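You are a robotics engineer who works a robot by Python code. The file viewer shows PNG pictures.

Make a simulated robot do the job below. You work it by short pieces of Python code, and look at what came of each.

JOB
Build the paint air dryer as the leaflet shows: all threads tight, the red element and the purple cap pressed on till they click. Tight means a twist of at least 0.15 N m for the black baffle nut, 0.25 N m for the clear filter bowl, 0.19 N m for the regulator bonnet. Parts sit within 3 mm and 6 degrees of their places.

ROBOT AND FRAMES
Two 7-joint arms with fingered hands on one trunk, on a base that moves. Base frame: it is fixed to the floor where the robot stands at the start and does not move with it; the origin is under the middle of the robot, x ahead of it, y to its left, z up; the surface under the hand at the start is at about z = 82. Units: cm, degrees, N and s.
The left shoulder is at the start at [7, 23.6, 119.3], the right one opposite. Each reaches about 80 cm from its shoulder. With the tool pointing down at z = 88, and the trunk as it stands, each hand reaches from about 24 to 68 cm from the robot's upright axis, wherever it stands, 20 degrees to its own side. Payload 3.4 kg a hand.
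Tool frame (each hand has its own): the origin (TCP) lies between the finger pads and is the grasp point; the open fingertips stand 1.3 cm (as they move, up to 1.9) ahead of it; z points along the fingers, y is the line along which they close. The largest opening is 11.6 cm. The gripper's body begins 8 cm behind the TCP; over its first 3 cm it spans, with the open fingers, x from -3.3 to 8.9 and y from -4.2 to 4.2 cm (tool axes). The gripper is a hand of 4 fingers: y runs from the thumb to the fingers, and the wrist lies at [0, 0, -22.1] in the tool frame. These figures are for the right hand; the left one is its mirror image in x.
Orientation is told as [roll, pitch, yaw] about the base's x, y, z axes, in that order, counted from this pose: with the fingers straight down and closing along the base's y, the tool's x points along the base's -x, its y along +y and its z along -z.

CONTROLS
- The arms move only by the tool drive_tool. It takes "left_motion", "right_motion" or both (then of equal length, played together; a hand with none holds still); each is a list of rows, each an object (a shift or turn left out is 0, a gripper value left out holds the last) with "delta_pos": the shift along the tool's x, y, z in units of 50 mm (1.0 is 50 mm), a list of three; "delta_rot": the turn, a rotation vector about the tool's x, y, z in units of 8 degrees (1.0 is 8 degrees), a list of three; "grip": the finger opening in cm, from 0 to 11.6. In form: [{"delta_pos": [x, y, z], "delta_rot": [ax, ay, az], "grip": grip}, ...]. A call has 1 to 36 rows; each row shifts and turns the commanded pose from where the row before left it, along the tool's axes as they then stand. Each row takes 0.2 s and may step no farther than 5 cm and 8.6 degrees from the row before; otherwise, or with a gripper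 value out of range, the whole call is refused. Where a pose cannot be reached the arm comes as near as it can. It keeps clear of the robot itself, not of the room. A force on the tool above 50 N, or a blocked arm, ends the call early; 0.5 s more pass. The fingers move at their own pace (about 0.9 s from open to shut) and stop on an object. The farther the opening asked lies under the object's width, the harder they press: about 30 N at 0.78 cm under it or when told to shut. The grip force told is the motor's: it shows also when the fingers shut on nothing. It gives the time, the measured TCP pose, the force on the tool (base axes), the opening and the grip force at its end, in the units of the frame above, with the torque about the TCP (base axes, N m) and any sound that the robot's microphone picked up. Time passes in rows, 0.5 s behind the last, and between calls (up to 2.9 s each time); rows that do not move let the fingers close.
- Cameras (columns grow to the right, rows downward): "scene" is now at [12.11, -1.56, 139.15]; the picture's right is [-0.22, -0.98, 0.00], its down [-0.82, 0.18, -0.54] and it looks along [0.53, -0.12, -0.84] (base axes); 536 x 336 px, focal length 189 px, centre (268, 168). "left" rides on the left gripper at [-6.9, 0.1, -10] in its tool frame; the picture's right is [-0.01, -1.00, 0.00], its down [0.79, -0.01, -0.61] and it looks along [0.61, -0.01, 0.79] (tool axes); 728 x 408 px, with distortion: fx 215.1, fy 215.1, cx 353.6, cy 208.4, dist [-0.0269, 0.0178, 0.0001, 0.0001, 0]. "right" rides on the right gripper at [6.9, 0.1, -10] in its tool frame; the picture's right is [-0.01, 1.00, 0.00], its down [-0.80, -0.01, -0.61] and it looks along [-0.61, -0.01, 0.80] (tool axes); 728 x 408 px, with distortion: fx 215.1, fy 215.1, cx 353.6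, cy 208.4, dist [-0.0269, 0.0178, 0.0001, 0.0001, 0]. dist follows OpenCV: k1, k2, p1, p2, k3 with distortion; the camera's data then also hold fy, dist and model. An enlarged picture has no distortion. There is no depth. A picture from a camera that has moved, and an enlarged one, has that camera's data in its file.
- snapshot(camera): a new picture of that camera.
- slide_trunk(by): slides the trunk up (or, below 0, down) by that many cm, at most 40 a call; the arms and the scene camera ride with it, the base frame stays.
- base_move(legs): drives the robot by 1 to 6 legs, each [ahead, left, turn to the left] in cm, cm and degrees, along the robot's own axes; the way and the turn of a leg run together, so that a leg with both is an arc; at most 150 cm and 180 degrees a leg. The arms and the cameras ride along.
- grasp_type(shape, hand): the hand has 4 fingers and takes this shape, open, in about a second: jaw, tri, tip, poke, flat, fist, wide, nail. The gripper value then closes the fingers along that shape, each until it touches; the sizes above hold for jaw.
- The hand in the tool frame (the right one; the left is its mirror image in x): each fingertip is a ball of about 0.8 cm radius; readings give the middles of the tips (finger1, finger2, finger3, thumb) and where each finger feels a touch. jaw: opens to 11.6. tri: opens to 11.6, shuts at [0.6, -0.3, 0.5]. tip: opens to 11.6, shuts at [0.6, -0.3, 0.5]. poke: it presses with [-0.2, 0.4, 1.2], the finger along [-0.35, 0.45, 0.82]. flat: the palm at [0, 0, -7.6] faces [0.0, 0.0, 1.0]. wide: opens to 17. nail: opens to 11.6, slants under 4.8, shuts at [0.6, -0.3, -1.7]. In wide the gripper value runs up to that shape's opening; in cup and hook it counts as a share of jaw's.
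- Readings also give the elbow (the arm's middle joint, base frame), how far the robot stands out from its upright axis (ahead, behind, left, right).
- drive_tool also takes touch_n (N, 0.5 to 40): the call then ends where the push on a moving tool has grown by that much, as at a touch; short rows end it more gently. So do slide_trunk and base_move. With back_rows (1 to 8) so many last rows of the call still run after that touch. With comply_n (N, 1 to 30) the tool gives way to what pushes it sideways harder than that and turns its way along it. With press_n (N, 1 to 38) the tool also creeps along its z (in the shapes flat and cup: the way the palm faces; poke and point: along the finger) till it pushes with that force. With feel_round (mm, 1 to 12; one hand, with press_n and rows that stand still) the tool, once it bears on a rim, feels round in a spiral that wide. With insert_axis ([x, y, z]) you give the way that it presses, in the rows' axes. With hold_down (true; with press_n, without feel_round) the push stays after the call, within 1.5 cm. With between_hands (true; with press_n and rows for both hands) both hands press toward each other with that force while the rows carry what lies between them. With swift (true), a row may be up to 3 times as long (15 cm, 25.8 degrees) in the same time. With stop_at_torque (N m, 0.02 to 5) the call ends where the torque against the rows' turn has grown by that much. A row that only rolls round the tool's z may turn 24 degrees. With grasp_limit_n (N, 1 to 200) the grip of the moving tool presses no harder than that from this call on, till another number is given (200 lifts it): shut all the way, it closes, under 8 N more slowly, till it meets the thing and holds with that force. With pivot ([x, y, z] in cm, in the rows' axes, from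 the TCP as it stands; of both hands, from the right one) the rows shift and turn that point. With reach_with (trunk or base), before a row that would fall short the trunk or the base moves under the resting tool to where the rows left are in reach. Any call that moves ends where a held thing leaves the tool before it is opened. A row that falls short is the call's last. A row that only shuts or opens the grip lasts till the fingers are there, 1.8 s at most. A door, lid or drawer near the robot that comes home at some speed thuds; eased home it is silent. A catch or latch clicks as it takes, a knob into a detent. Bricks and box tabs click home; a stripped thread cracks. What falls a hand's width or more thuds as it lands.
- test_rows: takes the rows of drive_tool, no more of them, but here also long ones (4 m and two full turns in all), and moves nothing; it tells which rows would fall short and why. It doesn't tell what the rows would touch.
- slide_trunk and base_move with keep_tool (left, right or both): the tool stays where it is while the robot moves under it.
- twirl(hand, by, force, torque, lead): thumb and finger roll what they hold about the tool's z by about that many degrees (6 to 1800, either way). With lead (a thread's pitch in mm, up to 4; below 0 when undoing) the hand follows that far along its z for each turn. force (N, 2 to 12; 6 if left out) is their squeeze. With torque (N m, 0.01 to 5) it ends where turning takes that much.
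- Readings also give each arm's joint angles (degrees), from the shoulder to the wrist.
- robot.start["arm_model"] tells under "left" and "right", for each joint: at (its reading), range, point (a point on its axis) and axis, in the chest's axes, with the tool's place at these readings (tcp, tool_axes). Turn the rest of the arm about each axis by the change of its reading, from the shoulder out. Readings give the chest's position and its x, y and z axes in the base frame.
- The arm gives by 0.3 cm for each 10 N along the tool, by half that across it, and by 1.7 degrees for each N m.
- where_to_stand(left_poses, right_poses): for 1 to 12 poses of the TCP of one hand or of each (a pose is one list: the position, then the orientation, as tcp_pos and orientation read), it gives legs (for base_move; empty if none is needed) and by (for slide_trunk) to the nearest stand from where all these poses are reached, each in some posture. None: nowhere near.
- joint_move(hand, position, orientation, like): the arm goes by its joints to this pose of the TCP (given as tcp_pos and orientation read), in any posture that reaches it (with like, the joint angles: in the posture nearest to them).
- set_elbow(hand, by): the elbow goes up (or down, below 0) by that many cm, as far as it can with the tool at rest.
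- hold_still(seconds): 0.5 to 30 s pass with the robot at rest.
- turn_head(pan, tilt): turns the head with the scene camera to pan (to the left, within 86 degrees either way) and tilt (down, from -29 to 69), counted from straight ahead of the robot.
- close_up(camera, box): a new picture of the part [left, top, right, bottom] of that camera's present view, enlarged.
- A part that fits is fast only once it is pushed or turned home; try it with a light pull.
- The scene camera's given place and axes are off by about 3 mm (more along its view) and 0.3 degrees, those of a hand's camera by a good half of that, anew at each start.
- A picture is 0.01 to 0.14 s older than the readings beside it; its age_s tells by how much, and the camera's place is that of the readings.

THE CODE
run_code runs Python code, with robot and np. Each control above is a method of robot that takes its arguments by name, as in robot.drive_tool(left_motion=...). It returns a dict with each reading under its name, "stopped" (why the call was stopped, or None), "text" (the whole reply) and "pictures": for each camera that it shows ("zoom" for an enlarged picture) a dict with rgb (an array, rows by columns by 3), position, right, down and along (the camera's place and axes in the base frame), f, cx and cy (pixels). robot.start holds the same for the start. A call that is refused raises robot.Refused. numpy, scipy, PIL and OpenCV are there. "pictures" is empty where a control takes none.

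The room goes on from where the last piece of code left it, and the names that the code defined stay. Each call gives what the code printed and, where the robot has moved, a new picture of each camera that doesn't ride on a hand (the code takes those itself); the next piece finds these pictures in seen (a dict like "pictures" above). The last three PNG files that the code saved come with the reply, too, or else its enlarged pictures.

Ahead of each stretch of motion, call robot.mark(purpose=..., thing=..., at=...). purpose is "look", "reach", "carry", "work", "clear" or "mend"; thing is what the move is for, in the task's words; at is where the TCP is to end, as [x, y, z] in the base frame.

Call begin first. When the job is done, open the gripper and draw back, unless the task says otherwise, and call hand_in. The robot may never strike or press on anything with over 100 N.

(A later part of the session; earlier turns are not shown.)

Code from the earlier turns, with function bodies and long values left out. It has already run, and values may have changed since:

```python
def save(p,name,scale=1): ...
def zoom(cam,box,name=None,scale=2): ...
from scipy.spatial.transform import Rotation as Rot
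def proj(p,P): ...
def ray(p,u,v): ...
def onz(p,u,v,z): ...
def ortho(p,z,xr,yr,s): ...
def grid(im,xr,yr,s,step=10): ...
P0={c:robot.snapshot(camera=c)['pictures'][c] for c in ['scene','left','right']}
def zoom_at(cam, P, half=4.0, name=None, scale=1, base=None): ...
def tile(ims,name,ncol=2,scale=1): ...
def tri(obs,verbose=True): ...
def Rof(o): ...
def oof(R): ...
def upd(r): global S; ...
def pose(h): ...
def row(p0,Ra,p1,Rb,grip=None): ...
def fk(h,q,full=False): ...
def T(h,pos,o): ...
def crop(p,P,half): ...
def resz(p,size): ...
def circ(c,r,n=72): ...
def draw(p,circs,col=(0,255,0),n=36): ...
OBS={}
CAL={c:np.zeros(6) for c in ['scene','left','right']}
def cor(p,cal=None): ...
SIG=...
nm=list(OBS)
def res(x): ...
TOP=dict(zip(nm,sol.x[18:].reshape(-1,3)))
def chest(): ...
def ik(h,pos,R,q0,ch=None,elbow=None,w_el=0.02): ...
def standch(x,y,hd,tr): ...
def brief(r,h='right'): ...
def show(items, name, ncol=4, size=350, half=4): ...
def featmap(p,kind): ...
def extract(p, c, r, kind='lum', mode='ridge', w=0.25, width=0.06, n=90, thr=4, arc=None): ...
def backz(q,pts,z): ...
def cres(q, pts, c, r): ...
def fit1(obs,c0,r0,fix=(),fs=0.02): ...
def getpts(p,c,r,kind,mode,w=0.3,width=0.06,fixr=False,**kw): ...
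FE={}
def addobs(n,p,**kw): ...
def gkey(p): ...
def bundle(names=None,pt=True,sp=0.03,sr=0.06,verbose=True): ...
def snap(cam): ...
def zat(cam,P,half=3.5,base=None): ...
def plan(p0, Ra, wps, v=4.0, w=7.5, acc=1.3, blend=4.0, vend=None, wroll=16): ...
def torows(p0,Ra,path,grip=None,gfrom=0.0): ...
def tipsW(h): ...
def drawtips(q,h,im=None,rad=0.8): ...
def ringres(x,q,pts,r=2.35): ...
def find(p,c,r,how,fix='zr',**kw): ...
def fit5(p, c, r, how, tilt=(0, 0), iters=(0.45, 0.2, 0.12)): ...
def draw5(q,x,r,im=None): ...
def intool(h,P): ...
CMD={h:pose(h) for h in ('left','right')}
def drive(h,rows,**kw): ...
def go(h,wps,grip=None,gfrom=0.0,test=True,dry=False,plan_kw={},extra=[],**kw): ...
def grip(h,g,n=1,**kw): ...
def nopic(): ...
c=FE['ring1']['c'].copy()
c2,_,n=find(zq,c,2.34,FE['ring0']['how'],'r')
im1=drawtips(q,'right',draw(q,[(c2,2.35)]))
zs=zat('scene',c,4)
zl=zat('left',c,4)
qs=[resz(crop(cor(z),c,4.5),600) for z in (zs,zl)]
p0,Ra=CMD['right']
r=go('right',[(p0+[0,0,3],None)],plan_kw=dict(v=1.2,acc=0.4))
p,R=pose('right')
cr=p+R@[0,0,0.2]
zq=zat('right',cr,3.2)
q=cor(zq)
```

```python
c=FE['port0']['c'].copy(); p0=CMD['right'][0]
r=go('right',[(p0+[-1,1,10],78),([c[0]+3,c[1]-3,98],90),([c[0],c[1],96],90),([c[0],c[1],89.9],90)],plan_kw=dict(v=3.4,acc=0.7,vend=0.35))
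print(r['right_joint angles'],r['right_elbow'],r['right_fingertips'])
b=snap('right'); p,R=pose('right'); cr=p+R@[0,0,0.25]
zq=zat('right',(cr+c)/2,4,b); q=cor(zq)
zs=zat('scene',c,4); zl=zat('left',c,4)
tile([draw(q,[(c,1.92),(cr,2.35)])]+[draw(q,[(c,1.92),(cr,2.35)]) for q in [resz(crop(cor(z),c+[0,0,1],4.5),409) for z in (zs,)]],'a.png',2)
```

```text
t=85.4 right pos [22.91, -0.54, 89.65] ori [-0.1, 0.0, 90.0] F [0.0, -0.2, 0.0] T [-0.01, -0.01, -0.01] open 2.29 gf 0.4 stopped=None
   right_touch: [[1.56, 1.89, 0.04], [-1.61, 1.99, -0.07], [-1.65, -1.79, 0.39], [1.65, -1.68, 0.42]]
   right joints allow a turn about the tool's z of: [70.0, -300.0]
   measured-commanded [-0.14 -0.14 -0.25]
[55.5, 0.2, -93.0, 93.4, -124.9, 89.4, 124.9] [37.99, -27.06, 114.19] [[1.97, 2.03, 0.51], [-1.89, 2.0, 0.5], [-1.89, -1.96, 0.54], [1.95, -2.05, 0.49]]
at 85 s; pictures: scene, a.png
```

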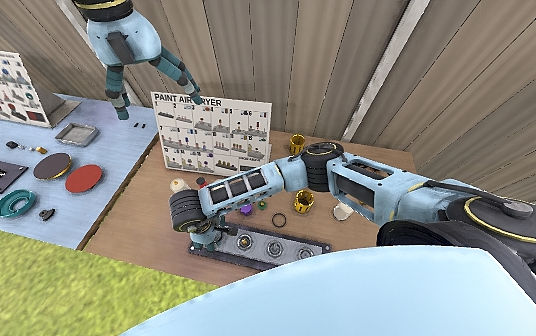

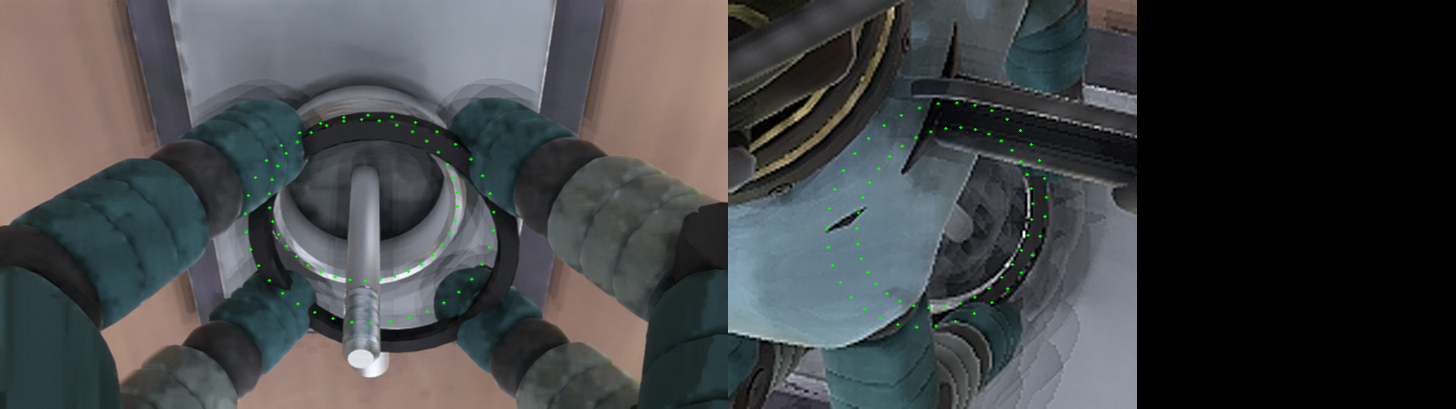

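```python
CMD['right']=pose('right'); p0,Ra=CMD['right']
print(addobs('port0',zq,arc=(0,180),n=60))
r=drive('right',[row(p0,Ra,[c[0],c[1],89.6],Rof([0,0,90])),{'grip':3.25},{}]); print(r['right_fingertips'])
r=go('right',[([c[0],c[1],88.7],90)],plan_kw=dict(v=0.4))
r=drive('right',[{}]*4,press_n=2.5); print(r['right_fingertips'])
p,R=pose('right'); cr=p+R@[0,0,0.4]
zq=zat('right',c,3.5); q=cor(zq); tile([draw(q,[(c,1.92)])],'a.png',1,1.3)
```

```text
Traceback (most recent call last):
  File "code65", line 3, in <module>
    print(addobs('port0',zq,arc=(0,180),n=60))
          ~~~~~~^^^^^^^^^^^^^^^^^^^^^^^^^^^^^
TypeError: addobs() got multiple values for argument 'n'
at 85 s; pictures: none, as the robot has not moved
```

```python
r=drive('right',[row(p0,Ra,[c[0],c[1],89.6],Rof([0,0,90])),{'grip':3.25},{}]); print(r['right_fingertips'])
r=go('right',[([c[0],c[1],88.7],90)],plan_kw=dict(v=0.4))
r=drive('right',[{}]*4,press_n=2.5); print(r['right_fingertips'])
zq=zat('right',c,3.5); q=cor(zq); tile([draw(q,[(c,1.92)])],'a.png',1,1.3)
```

```text
t=86.6 right pos [23.07, -0.35, 89.67] ori [-0.1, 0.0, 90.0] F [-0.1, 0.7, -0.1] T [0.0, -0.06, 0.0] open 3.17 gf 0.0 stopped=None
   right_mean force: [-0.04, 0.16, 0.3]
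   right joints allow a turn about the tool's z of: [70.0, -300.0]
[[1.85, 2.49, 0.55], [-1.9, 2.43, 0.51], [-1.92, -2.54, 0.51], [1.95, -2.52, 0.5]]
t=87.6 right pos [23.02, -0.25, 88.71] ori [-0.1, 0.0, 90.0] F [0.1, 0.6, -0.2] T [0.01, -0.03, 0.01] open 3.18 gf 0.0 stopped=None
   right joints allow a turn about the tool's z of: [70.0, -300.0]
   measured-commanded [-0.03  0.15  0.01]
t=89.0 right pos [23.04, -0.36, 88.42] ori [-0.1, 0.0, 90.0] F [-1.1, 0.8, 2.0] T [0.01, 0.04, 0.0] open 3.18 gf 0.1 stopped=None
   right_mean force: [0.11, -0.16, 0.49]
   right_touch: [[1.81, 2.71, 1.29], -, -, [1.56, -2.73, 1.41]]
   right joints allow a turn about the tool's z of: [70.0, -300.0]
[[1.85, 2.49, 0.55], [-1.9, 2.43, 0.51], [-1.92, -2.54, 0.51], [1.95, -2.52, 0.5]]
at 89 s; pictures: scene, a.png
```

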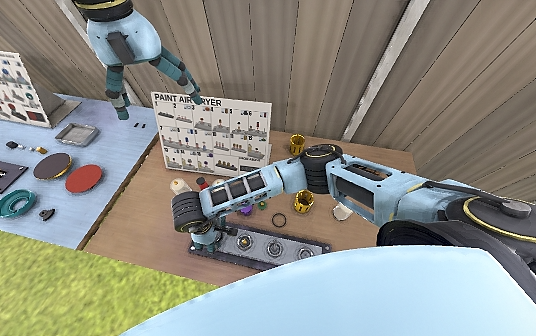

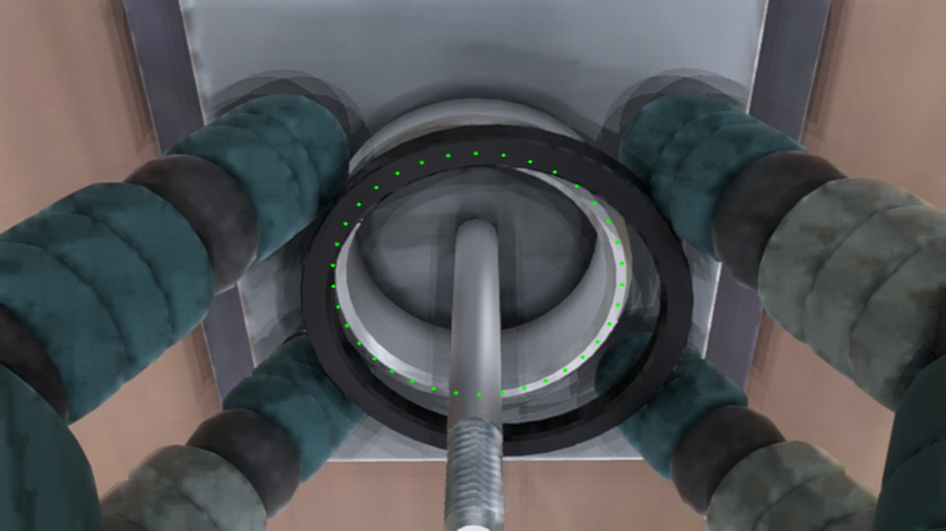

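```python
r=drive('right',[{'grip':3.6},{},{'grip':4.0},{},{'grip':4.6}])
zq=zat('right',c,3.5); q=cor(zq); tile([draw(q,[(c,1.92),(c*[1,1,0]+[0,0,87.35],2.35)])],'a.png',1,1.3)
```

```text
t=90.4 right pos [23.05, -0.36, 88.37] ori [-0.1, 0.0, 90.0] F [1.1, -0.5, 0.4] T [-0.01, -0.01, 0.0] open 4.63 gf 0.1 stopped=None
   right_mean force: [-0.35, 0.11, 0.62]
   right joints allow a turn about the tool's z of: [70.0, -300.0]
at 90 s; pictures: scene, a.png
```

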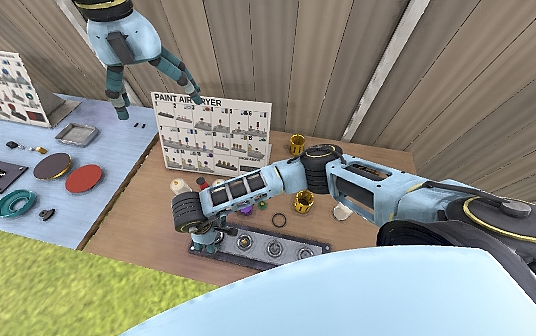

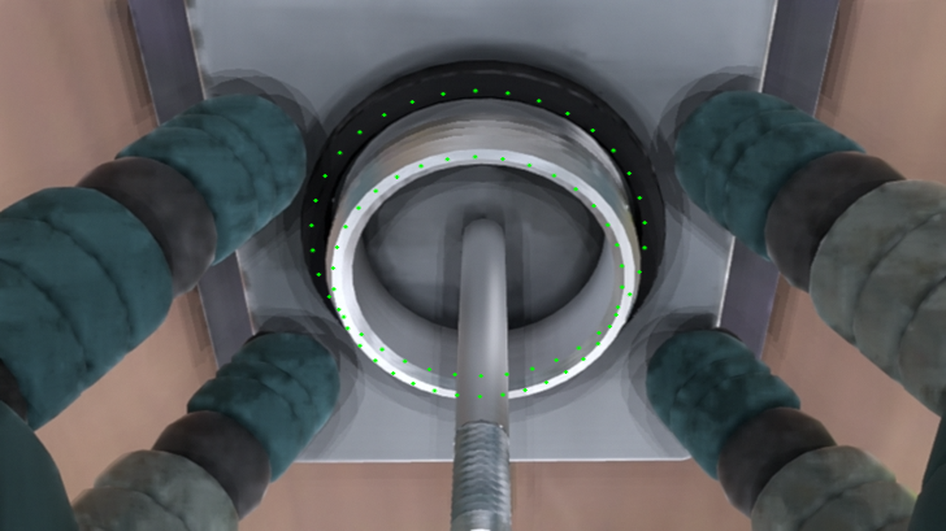

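```python
print(addobs('port0',zq))
ZPRI={'ringT':(82.27,0.04)}
import inspect
src_note='z priors are applied by shifting along the weak direction inside bundle'
def bundle(names=None,sp=0.03,sr=0.06,verbose=True):
    names=[n for n in (names or FE) if FE[n]['obs']]
    groups=sorted({gkey(p) for n in names for p,_ in FE[n]['obs']}|{gkey(p) for n in nm for p,_,_ in OBS[n]}); gi={g:i for i,g in enumerate(groups)}
    nf=len(names); ng=len(groups); npnt=len(nm)
    x=np.r_[np.concatenate([CAL[c] for c in CAL]),np.concatenate([np.r_[FE[n]['c'],FE[n]['r']] for n in names]),np.concatenate([TOP[n] for n in nm]),np.zeros(6*ng)]
    o1=18; o2=o1+4*nf; o3=o2+3*npnt; ci={c:i for i,c in enumerate(CAL)}
    def view(p,x):
        i=ci[p['cam']]; g=gi[gkey(p)]
        return cor(p,{p['cam']:x[6*i:6*i+6]+x[o3+6*g:o3+6*g+6]})
    blocks=[]
    for k,n in enumerate(names):
        for p,pts in FE[n]['obs']:
            i=ci[p['cam']]; g=gi[gkey(p)]; dist=np.linalg.norm(FE[n]['c']-p['position']); sig=(0.008+0.0004*dist)*np.sqrt(len(pts)/4)
            blocks.append((lambda x,p=p,pts=pts,k=k,sig=sig:cres(view(p,x),pts,x[o1+4*k:o1+4*k+3],x[o1+4*k+3])/sig, list(range(6*i,6*i+6))+list(range(o1+4*k,o1+4*k+4))+list(range(o3+6*g,o3+6*g+6))))
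        if n in ZPRI: blocks.append((lambda x,k=k,n=n:np.array([(x[o1+4*k+2]-ZPRI[n][0])/ZPRI[n][1]]),[o1+4*k+2]))
    for k,n in enumerate(nm):
        for p,u,v in OBS[n]:
            i=ci[p['cam']]; g=gi[gkey(p)]
            blocks.append((lambda x,p=p,u=u,v=v,k=k:(proj(view(p,x),x[o2+3*k:o2+3*k+3])-[u,v])/1.3, list(range(6*i,6*i+6))+list(range(o2+3*k,o2+3*k+3))+list(range(o3+6*g,o3+6*g+6))))
    pri=np.r_[np.concatenate([1/SIG[c] for c in CAL]),np.zeros(o3-18),np.tile([1/sp]*3+[1/sr]*3,ng)]
    for it in range(4):
        Hh=np.diag(pri**2+1e-6); g_=pri**2*x; tot=0
        for f,idx in blocks:
            r0=f(x); J=np.zeros((len(r0),len(idx)))
            for a,j in enumerate(idx):
                x[j]+=1e-4; J[:,a]=(f(x)-r0)/1e-4; x[j]-=1e-4
            wgt=1/np.sqrt(1+(r0@r0)/16)
            Hh[np.ix_(idx,idx)]+=wgt*J.T@J; g_[idx]+=wgt*J.T@r0; tot+=r0@r0
        x-=np.linalg.solve(Hh,g_)
    sd=np.sqrt(np.diag(np.linalg.inv(Hh)))
    for c,i in ci.items():
        CAL[c]=x[6*i:6*i+6].copy()
        if verbose: print(c,CAL[c],'sd',sd[6*i:6*i+6])
    for k,n in enumerate(names):
        FE[n]['c']=x[o1+4*k:o1+4*k+3].copy(); FE[n]['r']=x[o1+4*k+3]
        if verbose: print(n,x[o1+4*k:o1+4*k+4],'sd',sd[o1+4*k:o1+4*k+3].max().round(2),len(FE[n]['obs']))
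    for k,n in enumerate(nm): TOP[n]=x[o2+3*k:o2+3*k+3].copy()
    if verbose: print('chi2/block',tot/len(blocks))
bundle()
CMD['right']=pose('right'); p0=CMD['right'][0]
c=FE['ring2']['c'].copy()
robot.mark(purpose='reach',thing='third O-ring',at=[c[0],c[1],83.9])
r=go('right',[(p0+[0,0,9.5],90),([c[0]-2,c[1]+2.5,96],78),([c[0],c[1],90],76.6),([c[0],c[1],84.3],76.6)],grip=4.6,plan_kw=dict(v=4.2,w=8,vend=0.4))
zq=zat('right',c,4.5); c2,_,n=find(zq,c,2.34,FE['ring0']['how'],'r'); print(c2,n,intool('right',c2))
q=cor(zq); im1=drawtips(q,'right',draw(q,[(c2,2.35)])); tile([im1],'a.png',1,0.7)
```

```text
85
scene [-0.46 -0.09 -0.35  0.08  0.27  0.14] sd [0.07 0.09 0.08 0.08 0.06 0.07]
left [ 0.03 -0.06 -0.1   0.05  0.17  0.15] sd [0.07 0.09 0.09 0.09 0.08 0.06]
right [-0.09 -0.32  0.09  0.03  0.1   0.01] sd [0.03 0.05 0.06 0.05 0.04 0.05]
port0 [23.02 -0.42 88.25  1.92] sd 0.07 9
port1 [23.03 -9.91 88.24  1.92] sd 0.07 8
port2 [ 23.04 -19.41  88.26   1.93] sd 0.07 7
port3 [ 23.04 -28.91  88.27   1.92] sd 0.08 4
ring0 [ 65.98 -37.52  83.6    2.36] sd 0.08 5
ring1 [ 64.24 -44.81  83.62   2.34] sd 0.08 5
ring2 [ 62.51 -52.1   83.63   2.34] sd 0.1 3
white [ 49.94 -33.43  82.8    1.59] sd 0.07 9
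guardA [ 41.08 -26.53  88.92   2.82] sd 0.07 7
ringT [ 33.55 -19.37  82.28   2.34] sd 0.04 3
chi2/block 1.715582069270136
t=96.9 right pos [62.5, -51.85, 84.2] ori [0.4, 0.0, 76.8] F [-0.5, 0.3, 1.4] T [0.01, 0.02, -0.03] open 4.64 gf 0.0 stopped=None
   right joints allow a turn about the tool's z of: [130.0, -210.0]
   measured-commanded [-0.01  0.25 -0.1 ]
[ 62.5  -52.21  83.77] 78 [ 0.35 -0.08  0.43]
at 97 s; pictures: scene, a.png
```

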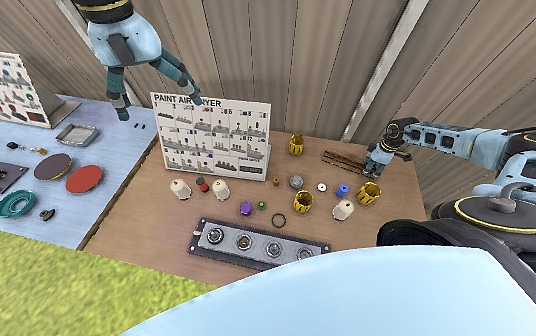

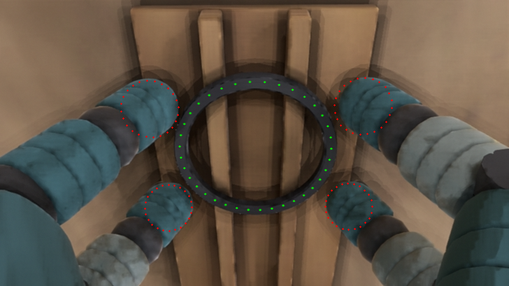

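```python
def trow(h,pos,o=None,grip=None,gain=1.0):
    # one row that moves the measured pose to pos
    pm,Rm=pose(h); p0,Ra=CMD[h]; Rt=Rm if o is None else (o if np.shape(o)==(3,3) else Rof([0,0,o] if np.isscalar(o) else o))
    return row(p0,Ra,p0+(np.array(pos)-pm)*gain,Rt@Rm.T@Ra,grip)
r=drive('right',[trow('right',[c[0],c[1]-0.03,83.93],76.6,4.2),{},{'grip':2.7},{},{}],grasp_limit_n=2); print(r['right_fingertips'])
robot.mark(purpose='carry',thing='third O-ring',at=[23.04,-19.41,88.4])
r=go('right',[(CMD['right'][0]+[0,0,3],None)],plan_kw=dict(v=1.2,acc=0.4)); print(r['right_fingertips'])
p,R=pose('right'); cr=p+R@[0,0,0.2]
zq=zat('right',cr,3.2); q=cor(zq); tile([drawtips(q,'right',draw(q,[(cr,2.35)]))],'a.png',1,0.7)
c=FE['port2']['c'].copy(); p0=CMD['right'][0]
WP=[(p0+[-1,1,10],78),([c[0]+5,c[1]-4,97],95),([c[0],c[1],96.6],100),([c[0],c[1],94],100),([c[0],c[1],89.8],100)]
go('right',WP,plan_kw=dict(v=3.4,acc=0.7,vend=0.35),dry=True)
```

```text
t=99.0 right pos [62.46, -52.18, 84.08] ori [0.0, -0.2, 76.4] F [0.1, -1.0, 1.1] T [0.03, 0.02, 0.0] open 3.15 gf 1.9 stopped=None
   right_mean force: [-0.1, -0.02, -0.08]
   right_touch: [[1.34, 1.81, 0.39], [-1.57, 1.88, 0.43], [-1.46, -1.73, 0.52], [1.36, -1.9, 0.37]]
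   right joints allow a turn about the tool's z of: [130.0, -210.0]
   measured-commanded [-0.06  0.2   0.05]
[[1.81, 2.26, 0.44], [-1.87, 2.24, 0.33], [-1.91, -2.22, 0.35], [1.95, -2.26, 0.43]]
t=100.6 right pos [62.6, -52.32, 87.09] ori [0.0, -0.2, 76.4] F [0.0, 0.0, -0.2] T [0.01, 0.01, 0.01] open 2.49 gf 0.7 stopped=None
   right_touch: [-, -, -, [1.56, -1.67, 0.4]]
   right joints allow a turn about the tool's z of: [130.0, -210.0]
[[1.93, 2.01, 0.46], [-1.9, 2.04, 0.38], [-1.88, -1.96, 0.45], [1.87, -1.96, 0.43]]
27 right hand would fall short: row 14, 15, 16, 17, 18, 19, 20 (row 14: joint 4 at its end (1 is at the shoulder); short by 0.9 cm and 0.0 degrees; another posture of the arm reaches the last pose; with reach_with the robot looks for a place from which the rows are in reach)
at 101 s; pictures: scene, a.png
```

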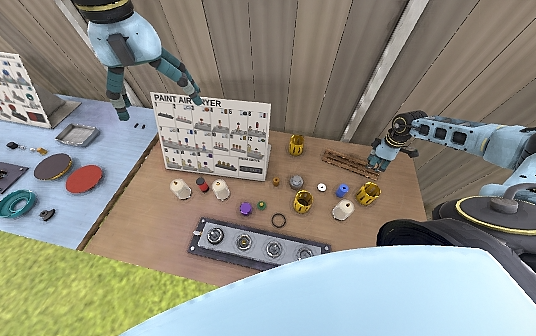

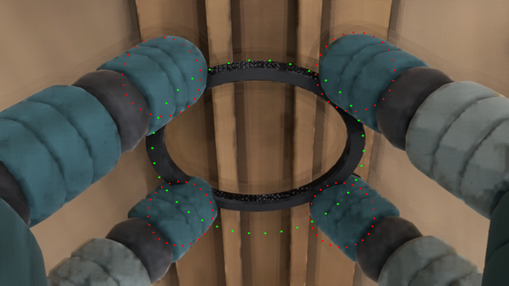

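```python
robot.mark(purpose='mend',thing='third O-ring',at=[62.55,-52.2,83.85])
r=go('right',[(CMD['right'][0]+[0,0,-3.0],None)],plan_kw=dict(v=1.2,acc=0.6,vend=0.3))
r=drive('right',[{}]*5,press_n=5); print(r['right_fingertips'])
robot.mark(purpose='carry',thing='third O-ring',at=[23.04,-19.41,88.4])
r=go('right',[(CMD['right'][0]+[0,0,3],None)],plan_kw=dict(v=1.2,acc=0.4)); print(r['right_fingertips'])
p,R=pose('right'); cr=p+R@[0,0,0.2]
zq=zat('right',cr,3.2); q=cor(zq); tile([drawtips(q,'right',draw(q,[(cr,2.35)]))],'a.png',1,0.7)
```

```text
t=102.2 right pos [62.52, -52.25, 84.04] ori [0.0, -0.2, 76.4] F [0.7, 1.0, 1.5] T [0.06, 0.03, -0.02] open 2.69 gf 0.8 stopped=None
   right_touch: [[1.79, 1.52, 0.57], [-1.85, 1.49, 0.6], [-1.7, -1.67, 0.54], -]
   right joints allow a turn about the tool's z of: [130.0, -210.0]
   measured-commanded [0.   0.13 0.01]
t=103.8 right pos [62.49, -52.22, 83.88] ori [0.0, -0.1, 76.4] F [-1.0, 0.4, 5.4] T [-0.01, 0.05, -0.03] open 2.68 gf 0.5 stopped=None
   right_mean force: [-0.73, 0.08, 3.11]
   right_touch: [[1.86, 1.98, 1.12], [-1.79, 1.77, 0.96], [-1.77, -1.85, 0.86], [1.65, -1.64, 0.5]]
   right joints allow a turn about the tool's z of: [130.0, -210.0]
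   measured-commanded [-0.03  0.16 -0.  ]
[[1.94, 2.05, 0.52], [-1.89, 2.03, 0.52], [-1.95, -2.1, 0.38], [1.94, -2.08, 0.39]]
t=105.3 right pos [62.42, -52.23, 86.63] ori [0.0, -0.2, 76.4] F [0.0, -0.4, 0.2] T [0.02, -0.02, -0.03] open 2.56 gf 0.8 stopped=None
   right_touch: [-, -, [-1.3, -1.72, 0.46], [1.29, -1.63, 0.44]]
   right joints allow a turn about the tool's z of: [130.0, -210.0]
   measured-commanded [-0.1   0.15 -0.25]
[[1.94, 2.05, 0.52], [-1.89, 2.03, 0.52], [-1.95, -2.1, 0.38], [1.92, -2.0, 0.5]]
at 105 s; pictures: scene, a.png
```

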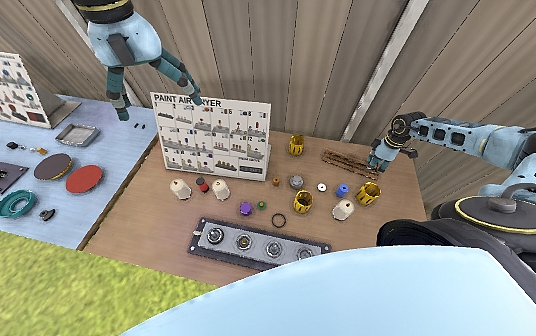

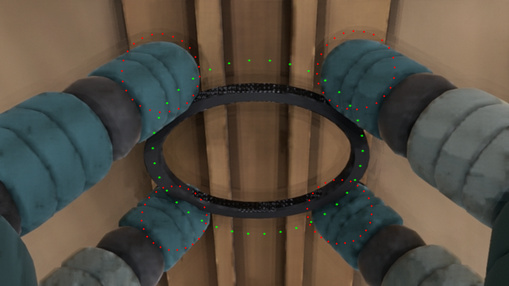

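```python
def sync():
    for h in CMD: CMD[h]=pose(h)
brief(robot.slide_trunk(by=4)); sync(); p0=CMD['right'][0]
WP=[(p0+[-1,1,6.5],78),([c[0]+5,c[1]-4,97.5],95),([c[0],c[1],96.8],100),([c[0],c[1],94],100),([c[0],c[1],89.7],100)]
r=go('right',WP,plan_kw=dict(v=3.2,acc=0.7,vend=0.35,blend=2.5))
print(r['right_joint angles'],r['right_fingertips'])
b=snap('right'); p,R=pose('right'); cr=p+R@[0,0,0.25]
zq=zat('right',(cr+c)/2,4,b); q=cor(zq)
tile([draw(q,[(c,1.92),(cr,2.35)])],'a.png',1)
```

```text
t=106.4 right pos [62.58, -52.16, 90.53] ori [0.0, -0.2, 76.4] F [0.1, -0.1, 0.2] T [-0.04, 0.02, -0.02] open 2.56 gf 0.1 stopped=None
   right_touch: [-, -, [-1.31, -1.68, 0.52], [1.29, -1.64, 0.39]]
26 right hand would fall short: row 15, 16 (row 15: joint 4 at its end (1 is at the shoulder); short by 1.1 cm and 0.0 degrees; another posture of the arm reaches the last pose; with reach_with the robot looks for a place from which the rows are in reach)
Traceback (most recent call last):
  File "code71", line 6, in <module>
    r=go('right',WP,plan_kw=dict(v=3.2,acc=0.7,vend=0.35,blend=2.5))
  File "code45", line 22, in go
    if not dry: raise RuntimeError('would fall short')
                ^^^^^^^^^^^^^^^^^^^^^^^^^^^^^^^^^^^^^^
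RuntimeError: would fall short
at 106 s; pictures: scene
```

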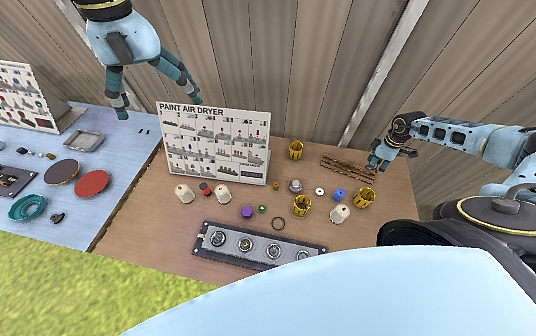

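```python
WP=[(p0+[-1,1.5,6.5],78),([c[0]+10,c[1]+0.5,97.0],95),([c[0],c[1],96.6],100),([c[0],c[1],94],100),([c[0],c[1],89.7],100)]
r=go('right',WP,plan_kw=dict(v=3.2,acc=0.7,vend=0.35,blend=2.5))
print(r['right_joint angles'],r['right_fingertips'])
b=snap('right'); p,R=pose('right'); cr=p+R@[0,0,0.25]
zq=zat('right',(cr+c)/2,4,b); q=cor(zq)
tile([draw(q,[(c,1.92),(cr,2.35)])],'a.png',1)
```

```text
t=113.1 right pos [22.98, -19.6, 89.52] ori [0.1, 0.2, 100.1] F [0.3, -0.2, -0.9] T [-0.01, -0.01, -0.02] open 2.61 gf 1.1 stopped=None
   right_touch: [[1.57, 1.84, 0.53], [-1.63, 1.9, 0.5], [-1.59, -1.84, 0.49], [1.55, -1.92, 0.41]]
   right joints allow a turn about the tool's z of: [80.0, -330.0]
   measured-commanded [-0.06 -0.19 -0.18]
[39.9, 35.2, -98.1, 128.2, -145.1, 88.7, 117.4] [[1.94, 2.05, 0.52], [-1.89, 2.03, 0.52], [-1.95, -2.1, 0.38], [1.91, -2.13, 0.38]]
at 113 s; pictures: scene, a.png
```

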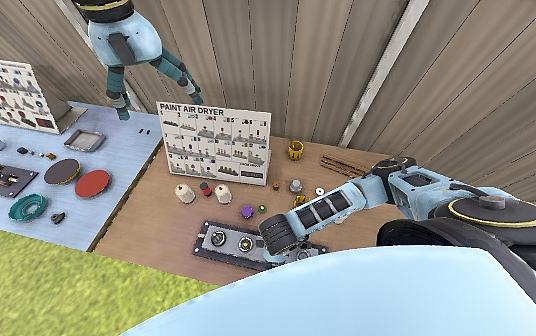

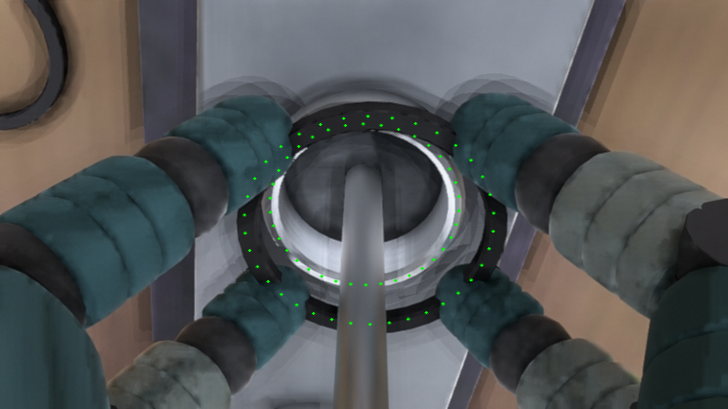

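```python
r=drive('right',[trow('right',[c[0],c[1],89.5],100),{'grip':3.2},{}]); print(r['right_fingertips'])
e=pose('right')[0]-CMD['right'][0]
r=go('right',[(np.array([c[0],c[1],88.5])-e,None)],plan_kw=dict(v=0.4))
zq=zat('right',c,3.5); q=cor(zq); im1=draw(q,[(c,1.92)])
r=drive('right',[{'grip':3.6},{},{'grip':4.0},{},{'grip':4.6}])
zq=zat('right',c,3.5); q=cor(zq); tile([im1,draw(q,[(c,1.92),(c*[1,1,0]+[0,0,87.35],2.35)])],'a.png',2)
```

```text
t=114.2 right pos [23.02, -19.19, 89.59] ori [0.1, 0.2, 100.1] F [0.8, 0.0, -1.7] T [0.0, 0.0, -0.01] open 3.19 gf 0.0 stopped=None
   right_mean force: [-0.26, 0.06, 0.34]
   right joints allow a turn about the tool's z of: [80.0, -340.0]
   measured-commanded [-0.08  0.03 -0.09]
[[1.9, 2.36, 0.5], [-1.94, 2.39, 0.47], [-1.85, -2.41, 0.53], [1.86, -2.41, 0.5]]
t=115.8 right pos [23.03, -19.59, 88.53] ori [0.0, 0.1, 100.1] F [0.6, 0.7, 1.8] T [0.09, -0.02, 0.02] open 3.27 gf 0.0 stopped=None
   right_touch: [[1.36, 1.99, 0.53], [-1.44, 2.09, 1.02], [-1.45, -2.11, 0.82], [1.42, -1.96, 0.6]]
   right joints allow a turn about the tool's z of: [80.0, -330.0]
   measured-commanded [-0.09 -0.15 -0.06]
t=117.1 right pos [23.08, -19.52, 88.36] ori [0.1, 0.2, 100.1] F [0.4, -1.0, 0.1] T [0.03, 0.02, 0.01] open 4.60 gf 0.0 stopped=None
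   right_mean force: [0.22, 0.38, 0.99]
   right joints allow a turn about the tool's z of: [80.0, -330.0]
   measured-commanded [-0.04 -0.08 -0.23]
at 117 s; pictures: scene, a.png
```

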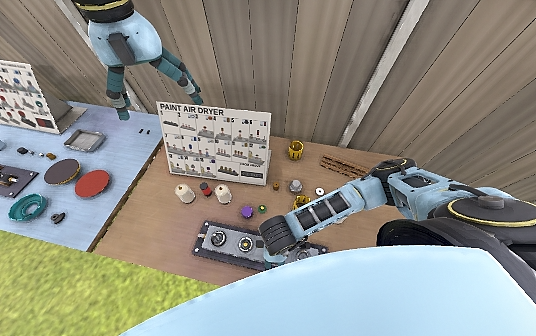

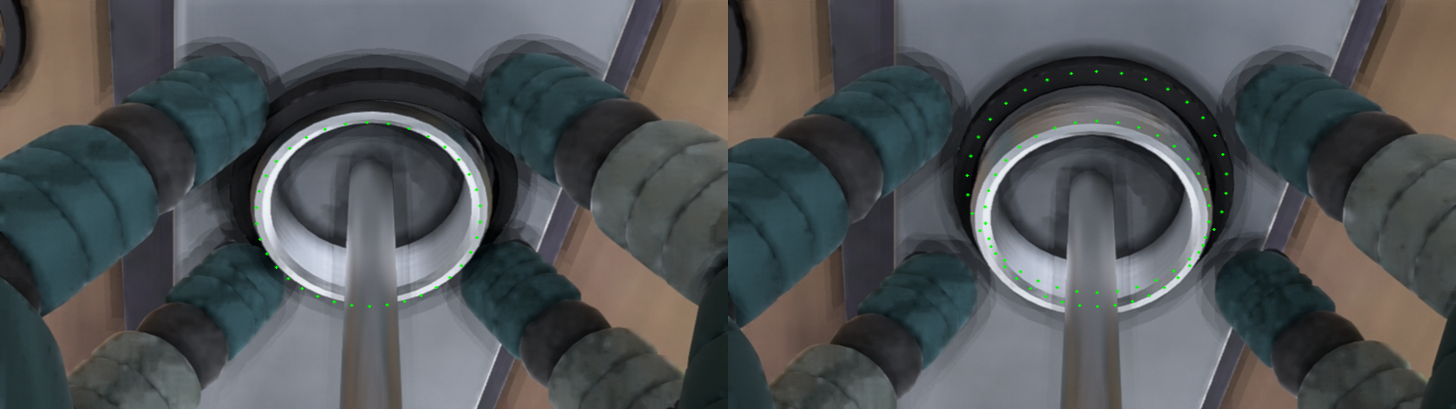

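```python
# mount of the hand cameras in the tool frame, from the start readings
MOUNT={}
for h in ('left','right'):
    p=snap(h); pm,Rm=pose(h)
    Rc=np.array([p['right'],p['down'],p['along']]).T
    print(h,Rm.T@(p['position']-pm),(Rm.T@Rc).T)
sync(); p0=CMD['right'][0]
robot.mark(purpose='mend',thing='dropped O-ring',at=[32.0,-19.5,83.4])
cn=np.array([33.85,-19.2,82.28])
WP=[([p0[0],p0[1],96.6],110),([cn[0]-1.9,cn[1]+0.36,96.6],175),([cn[0]-1.9,cn[1]+0.36,92],180),([cn[0]-1.9,cn[1]+0.36,84.4],180)]
go('right',WP,plan_kw=dict(v=3.6,w=8,vend=0.35,blend=1.5),dry=True)
nopic()
```

```text
left [ -6.87   0.34 -10.19] [[-0.01 -1.   -0.  ]
 [ 0.79 -0.01 -0.61]
 [ 0.61 -0.01  0.79]]
right [  6.72   0.1  -10.25] [[-0.01  1.    0.  ]
 [-0.79 -0.01 -0.61]
 [-0.61 -0.01  0.79]]
20 every row is in reach
at 117 s; pictures: scene, n.png
```

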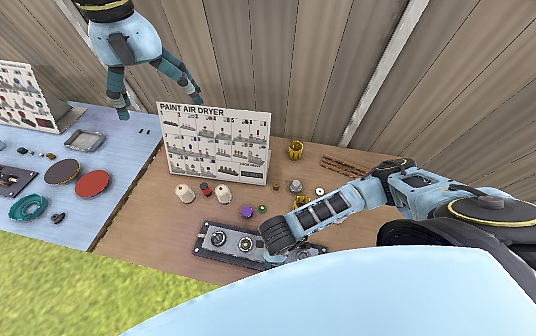

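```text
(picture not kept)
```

```python
t=robot.snapshot(camera='right'); print(t.keys(),t['text']); print({k:v for k,v in t['pictures']['right'].items() if k!='rgb'})
np.set_printoptions(precision=3)
for h,p,st in [('left',P0['left'],robot.start),('right',P0['right'],robot.start)]:
    Rm=Rof(st[h+'_orientation']); Rc=np.array([p['right'],p['down'],p['along']]).T
    print(h,Rm.T@(p['position']-np.array(st[h+'_tcp_pos'])),(Rm.T@Rc).T)
print(robot.start['pictures'].keys()); print(robot.start['text'][-600:])
nopic()
```

```text
dict_keys(['stopped', 'text', 'taken', 'pictures']) taken
{'position': array([ 24.17, -26.12,  98.63]), 'right': array([-0.99, -0.17, -0.  ]), 'down': array([-0.13,  0.79,  0.6 ]), 'along': array([-0.1,  0.6, -0.8]), 'f': 215.1, 'cx': 353.6, 'cy': 208.4, 'fy': 215.1, 'dist': array([-0.03,  0.02,  0.  ,  0.  ,  0.  ]), 'model': 'radial', 'age_s': 0.034}
left [ -6.718  -0.018 -10.068] [[-0.009 -1.     0.002]
 [ 0.794 -0.008 -0.608]
 [ 0.608 -0.003  0.794]]
right [  6.93   0.14 -10.32] [[-0.009  1.     0.   ]
 [-0.795 -0.007 -0.606]
 [-0.606 -0.006  0.795]]
dict_keys(['scene', 'right', 'left'])
t_force: [0.2, -0.2, 0.5]
right_wrist_torque: [-0.01, -0.01, 0.02]
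right_opening: 11.59
right_gripper_force: 0.1
right_shape: jaw
right_fingertips: [[1.91, 6.62, 0.55], [-1.81, 6.59, 0.51], [-1.91, -6.62, 0.52], [1.85, -6.64, 0.47]]
right_joint angles: [9.7, 143.1, 27.6, 130.2, -27.1, 79.2, 133.1]
right_elbow: [5.63, -38.98, 142.2]
trunk travel left (down, up): [-70.0, 24.0]
robot x, y, heading: [-0.0, 0.31, -0.2]
stands out: [56.3, 26.3, 39.1, 46.4]
chest position: [0.24, -0.09, 119.43]
chest axes: [[1.0, 0.0, -0.0021], [0.0, 1.0, 0.0004], [0.0021, -0.0004, 1.0]]
head pan, tilt: [-12.5, 57.2]
at 117 s; pictures: n.png
```

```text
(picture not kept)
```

```python
import copy
def groupcheck():
    # position error of each picture group, from its close observations
    out={}
    for n in FE:
        for p,pts in FE[n]['obs']:
            c2,_,_=fit1([(p,pts)],FE[n]['c'],FE[n]['r'],'zr'); out.setdefault(gkey(p),[]).append((n,np.round((c2-FE[n]['c'])[:2],2).tolist()))
    for g,v in out.items(): print(g[0],[float(a) for a in g[1:]],v)
groupcheck()
bundle(sp=0.08,sr=0.06)
groupcheck()
nopic()
```

```text
scene [10.35, -6.09, 140.33] [('port0', [0.01, 0.08]), ('port1', [0.0, 0.07]), ('port2', [0.0, 0.08]), ('port3', [0.0, 0.09]), ('white', [-0.02, 0.11]), ('guardA', [-0.02, 0.09])]
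left [53.44, 8.06, 126.19] [('port0', [-0.0, 0.09]), ('port1', [-0.04, -0.05]), ('white', [-0.04, 0.04]), ('guardA', [-0.04, -0.0])]
right [22.19, -19.15, 127.02] [('port0', [0.06, 0.13]), ('port1', [0.06, 0.1]), ('port2', [0.09, 0.08]), ('port3', [0.1, 0.06]), ('white', [0.16, 0.11]), ('guardA', [0.13, 0.09])]
scene [13.43, -19.79, 149.02] [('port0', [0.04, -0.02]), ('port1', [0.03, -0.02]), ('port2', [0.05, -0.02]), ('port3', [0.06, -0.02]), ('ring0', [0.04, 0.02]), ('ring1', [0.07, 0.01]), ('ring2', [0.09, -0.01]), ('white', [0.08, -0.01]), ('guardA', [0.06, -0.0])]
left [44.17, 10.26, 136.25] [('port0', [-0.04, 0.04]), ('port1', [-0.03, 0.03]), ('port2', [-0.02, 0.03]), ('port3', [-0.01, 0.05]), ('ring0', [0.02, 0.05]), ('ring1', [0.0, 0.06]), ('ring2', [0.01, 0.06]), ('white', [-0.01, 0.05])]
right [30.86, -29.32, 136.9] [('port0', [0.13, -0.03]), ('port1', [0.11, -0.03]), ('port2', [0.09, -0.02]), ('ring0', [0.08, -0.08]), ('ring1', [0.08, -0.08]), ('ring2', [0.05, -0.08]), ('white', [0.1, -0.06]), ('guardA', [0.08, -0.04])]
right [63.82, -42.36, 112.2] [('port0', [0.07, 0.08]), ('port1', [0.03, 0.09]), ('ring1', [-0.02, 0.02]), ('white', [-0.01, 0.04]), ('guardA', [0.01, 0.05])]
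right [39.53, -19.43, 98.07] [('port0', [0.02, -0.05]), ('port2', [0.05, 0.03]), ('ringT', [0.0, 0.05])]
right [22.75, -7.15, 98.57] [('port0', [-0.03, 0.01])]
right [34.55, -17.68, 109.77] [('port1', [0.0, -0.06]), ('port2', [-0.01, -0.05]), ('ringT', [-0.01, -0.06])]
right [64.11, -43.87, 104.1] [('ring0', [0.03, -0.04]), ('ring1', [0.04, -0.03]), ('white', [0.07, -0.04]), ('guardA', [0.11, -0.07])]
right [64.39, -44.18, 94.52] [('ring0', [-0.02, -0.01]), ('white', [-0.06, -0.03])]
scene [13.47, -19.64, 149.05] [('ringT', [0.03, -0.04])]
scene [-0.401 -0.102 -0.341  0.08   0.228  0.158] sd [0.094 0.108 0.116 0.084 0.077 0.083]
left [ 0.05  -0.033 -0.115  0.053  0.163  0.129] sd [0.088 0.099 0.112 0.091 0.089 0.074]
right [-0.11  -0.314  0.081 -0.006  0.134  0.013] sd [0.045 0.059 0.075 0.061 0.058 0.064]
port0 [23.035 -0.428 88.285  1.916] sd 0.08 9
port1 [23.049 -9.918 88.27   1.919] sd 0.08 8
port2 [ 23.057 -19.415  88.291   1.927] sd 0.07 7
port3 [ 23.062 -28.908  88.295   1.915] sd 0.09 4
ring0 [ 65.985 -37.507  83.625   2.352] sd 0.09 5
ring1 [ 64.259 -44.792  83.64    2.342] sd 0.1 5
ring2 [ 62.527 -52.086  83.642   2.339] sd 0.11 3
white [ 49.963 -33.424  82.82    1.59 ] sd 0.08 9
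guardA [ 41.093 -26.531  88.946   2.821] sd 0.08 7
ringT [ 33.569 -19.381  82.276   2.348] sd 0.05 3
chi2/block 1.5720540322680645
scene [10.35, -6.09, 140.33] [('port0', [-0.02, 0.07]), ('port1', [-0.02, 0.06]), ('port2', [-0.03, 0.07]), ('port3', [-0.02, 0.07]), ('white', [-0.04, 0.09]), ('guardA', [-0.04, 0.08])]
left [53.44, 8.06, 126.19] [('port0', [-0.01, 0.08]), ('port1', [-0.04, -0.05]), ('white', [-0.05, 0.04]), ('guardA', [-0.04, -0.0])]
right [22.19, -19.15, 127.02] [('port0', [0.06, 0.13]), ('port1', [0.07, 0.1]), ('port2', [0.09, 0.08]), ('port3', [0.11, 0.06]), ('white', [0.17, 0.12]), ('guardA', [0.14, 0.1])]
scene [13.43, -19.79, 149.02] [('port0', [0.03, -0.02]), ('port1', [0.03, -0.02]), ('port2', [0.04, -0.02]), ('port3', [0.06, -0.02]), ('ring0', [0.02, 0.02]), ('ring1', [0.04, 0.01]), ('ring2', [0.06, 0.0]), ('white', [0.06, -0.01]), ('guardA', [0.05, -0.01])]
left [44.17, 10.26, 136.25] [('port0', [-0.05, 0.05]), ('port1', [-0.04, 0.03]), ('port2', [-0.02, 0.04]), ('port3', [-0.01, 0.05]), ('ring0', [0.01, 0.06]), ('ring1', [-0.0, 0.07]), ('ring2', [0.01, 0.06]), ('white', [-0.02, 0.05])]
right [30.86, -29.32, 136.9] [('port0', [0.13, -0.01]), ('port1', [0.11, -0.01]), ('port2', [0.1, -0.0]), ('ring0', [0.09, -0.06]), ('ring1', [0.09, -0.06]), ('ring2', [0.06, -0.05]), ('white', [0.1, -0.04]), ('guardA', [0.09, -0.02])]
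right [63.82, -42.36, 112.2] [('port0', [0.02, 0.12]), ('port1', [-0.01, 0.11]), ('ring1', [-0.03, 0.02]), ('white', [-0.02, 0.04]), ('guardA', [-0.01, 0.06])]
right [39.53, -19.43, 98.07] [('port0', [0.04, -0.07]), ('port2', [0.05, 0.05]), ('ringT', [-0.03, 0.07])]
right [22.75, -7.15, 98.57] [('port0', [-0.04, 0.01])]
right [34.55, -17.68, 109.77] [('port1', [-0.0, -0.05]), ('port2', [-0.01, -0.03]), ('ringT', [-0.02, -0.04])]
right [64.11, -43.87, 104.1] [('ring0', [0.03, -0.05]), ('ring1', [0.03, -0.04]), ('white', [0.05, -0.05]), ('guardA', [0.09, -0.07])]
right [64.39, -44.18, 94.52] [('ring0', [-0.02, -0.04]), ('white', [-0.07, -0.04])]
scene [13.47, -19.64, 149.05] [('ringT', [0.03, -0.03])]
at 117 s; pictures: n.png
```

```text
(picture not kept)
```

```python
np.set_printoptions(precision=2)
MOUNT={}
for h,p in [('left',robot.start['pictures']['left']),('right',robot.start['pictures']['right'])]:
    Rm=Rof(robot.start[h+'_orientation']); Rc=np.array([p['right'],p['down'],p['along']]).T
    MOUNT[h]=(Rm.T@(p['position']-np.array(robot.start[h+'_tcp_pos'])),Rm.T@Rc); print(h,MOUNT[h][0])
def campose(p):
    t,Rm=MOUNT[p['cam']]; Rc=np.array([p['right'],p['down'],p['along']]).T
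    R=Rot.from_matrix(Rc@Rm.T).as_matrix(); return p['position']-R@t,R
LOG=[]
_drive=drive
def drive(h,rows,**kw):
    r=_drive(h,rows,**kw); p=snap(h); pc,Rc=campose(p); pm,Rm=pose(h)
    LOG.append((h,pm,Rm,pc,Rc,CMD[h][0],CMD[h][1]))
    print('   picture pose',pc,oof(Rc),'minus commanded',pc-CMD[h][0])
    return r
r=go('right',WP,plan_kw=dict(v=3.6,w=8,vend=0.35,blend=1.5))
print(r['right_fingertips'])
zq=zat('right',cn,4.5); cn,_,n=find(zq,cn,2.34,FE['ring0']['how'],'zr'); pc,Rc=campose(zq); print(cn,n,Rc.T@(cn-pc))
q=cor(zq); tile([drawtips(q,'right',draw(q,[(cn,2.35)]))],'a.png',1)
```

```text
left [ -6.72  -0.02 -10.07]
right [  6.93   0.14 -10.32]
t=121.6 right pos [31.82, -18.93, 84.66] ori [0.0, 0.3, 180.0] F [-0.5, -0.1, -0.7] T [-0.02, -0.01, 0.0] open 4.59 gf 0.1 stopped=None
   right joints allow a turn about the tool's z of: [180.0, -230.0]
   measured-commanded [-0.13 -0.09  0.26]
   picture pose [ 31.76 -18.85  84.32] [  0.02   0.2  179.93] minus commanded [-0.19 -0.01 -0.08]
[[1.84, 3.04, 0.38], [-1.86, 3.1, 0.41], [-1.92, -3.09, 0.51], [1.95, -3.13, 0.49]]
[ 33.77 -19.16  82.28] 83 [2.01 0.31 2.04]
at 122 s; pictures: scene, a.png
```

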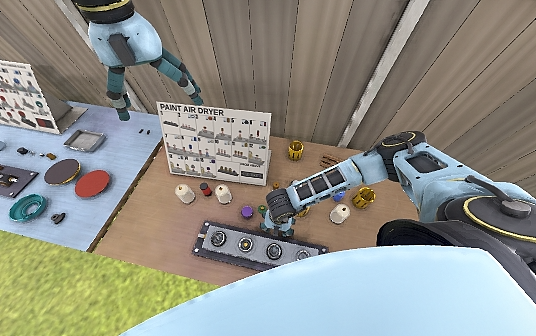

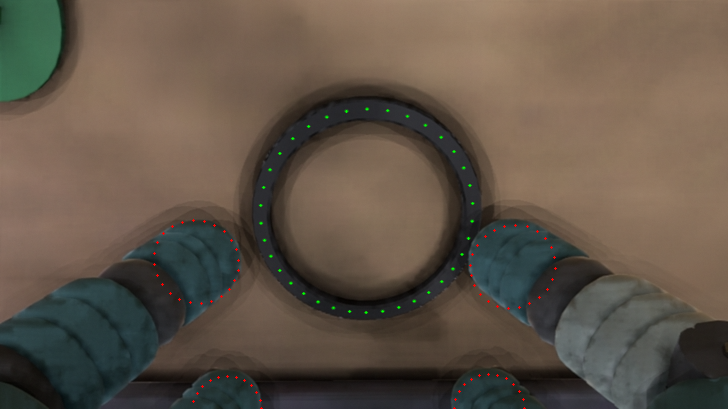

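```python
def rel(h,d,grip=None,dyaw=0):
    p0,Ra=CMD[h]; return row(p0,Ra,p0+np.array(d,float),Rot.from_euler('z',dyaw,degrees=True).as_matrix()@Ra,grip)
r=drive('right',[rel('right',[0.1,-0.03,-0.3]),rel('right',[0,0,-0.3]),rel('right',[0,0,-0.2]),rel('right',[0,0,-0.15]),{},{}]); print(r['right_fingertips'])
def ringview(name='a.png',half=4.0):
    zq=zat('right',cn+[0,0,0.3],half); zl=zat('left',cn,4); zs=zat('scene',cn,4)
    tile([draw(cor(zq),[(cn,2.35)])]+[draw(resz(crop(cor(z),cn,4),409),[(cn,2.35)]) for z in (zl,)],name,2); return zq
zq=ringview()
```

```text
t=122.8 right pos [31.89, -18.95, 83.39] ori [0.0, 0.3, 180.0] F [0.2, -0.8, 0.8] T [0.02, 0.0, -0.02] open 4.59 gf 0.1 stopped=None
   right_mean force: [0.29, 0.03, 0.15]
   right joints allow a turn about the tool's z of: [180.0, -230.0]
   measured-commanded [-0.16 -0.08 -0.06]
   picture pose [ 31.81 -18.73  83.36] [  -0.07    0.15 -179.99] minus commanded [-0.24  0.14 -0.09]
[[1.84, 3.04, 0.38], [-1.86, 3.1, 0.41], [-1.92, -3.09, 0.51], [1.95, -3.13, 0.49]]
at 123 s; pictures: scene, a.png
```

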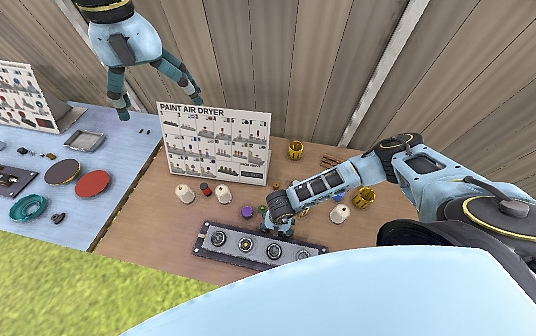

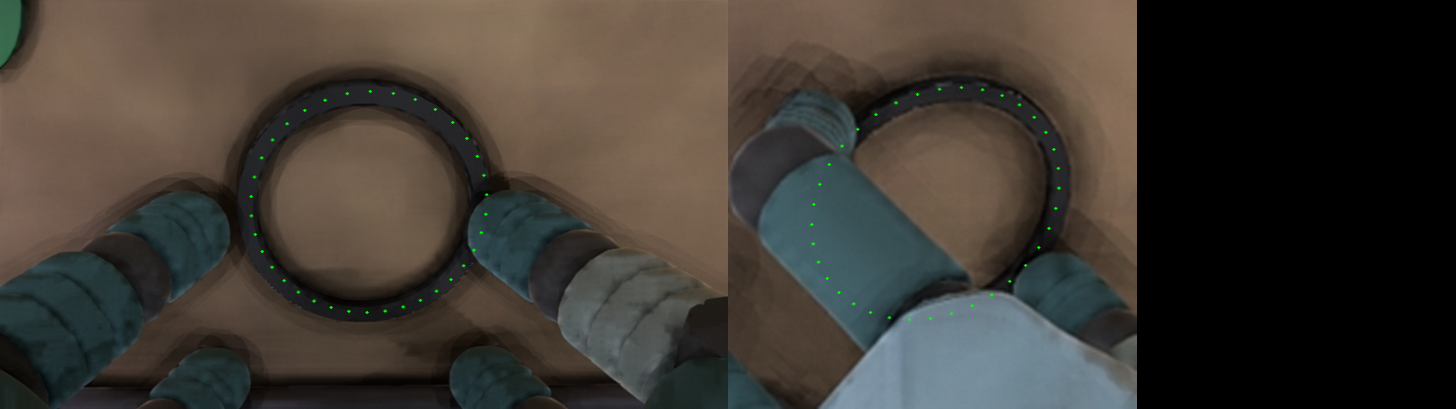

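```python
r=drive('right',[rel('right',[0,0.15,0])]+[{}]*4,press_n=5); print(r['right_fingertips'])
zq=ringview()
```

```text
t=124.0 right pos [31.82, -18.85, 83.37] ori [0.2, 0.3, 179.9] F [0.6, -0.8, 5.1] T [-0.1, -0.06, 0.0] open 4.62 gf 0.0 stopped=None
   right_mean force: [-0.26, -0.95, 3.8]
   right_touch: [[1.88, 2.93, 1.03], -, [-2.01, -3.46, 1.32], -]
   right joints allow a turn about the tool's z of: [180.0, -230.0]
   measured-commanded [-0.23 -0.13  0.  ]
   picture pose [ 31.88 -18.67  83.24] [  0.03   0.32 179.93] minus commanded [-0.17  0.05 -0.13]
[[1.89, 3.17, 0.56], [-1.86, 3.1, 0.41], [-1.91, -3.16, 0.38], [1.95, -3.13, 0.49]]
at 124 s; pictures: scene, a.png
```

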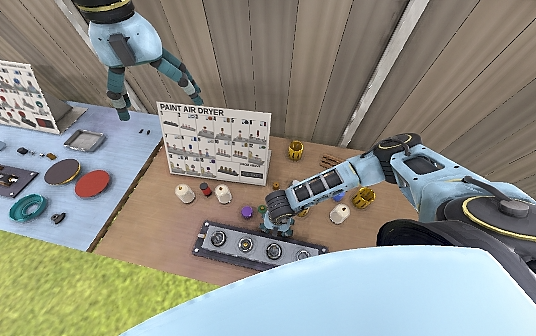

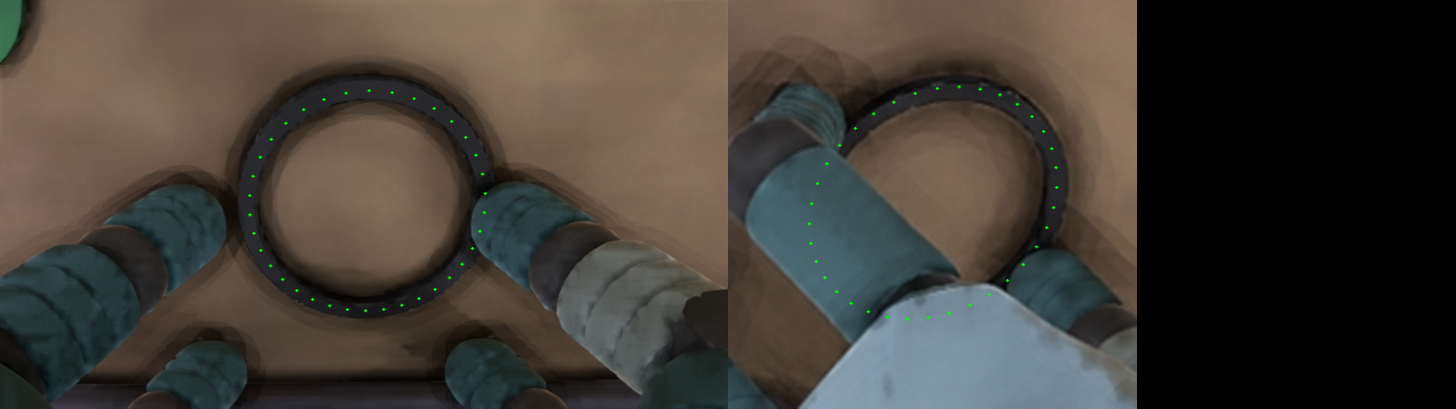

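```python
r=drive('right',[rel('right',[0,-0.12,0])]*3,press_n=5); print(r['right_fingertips'])
zq=ringview()
```

```text
t=125.2 right pos [32.06, -19.07, 83.38] ori [0.0, 0.3, 179.9] F [0.7, -0.3, 6.2] T [0.07, 0.01, 0.01] open 4.57 gf 0.0 stopped=None
   right_touch: [[1.88, 2.62, 1.06], -, [-1.96, -3.44, 1.45], -]
   right joints allow a turn about the tool's z of: [180.0, -230.0]
   picture pose [ 31.86 -19.01  83.12] [ -0.06   0.2  179.92] minus commanded [-0.19  0.07 -0.26]
[[1.9, 3.0, 0.42], [-1.86, 3.1, 0.41], [-1.9, -3.21, 0.55], [1.95, -3.13, 0.49]]
at 125 s; pictures: scene, a.png
```

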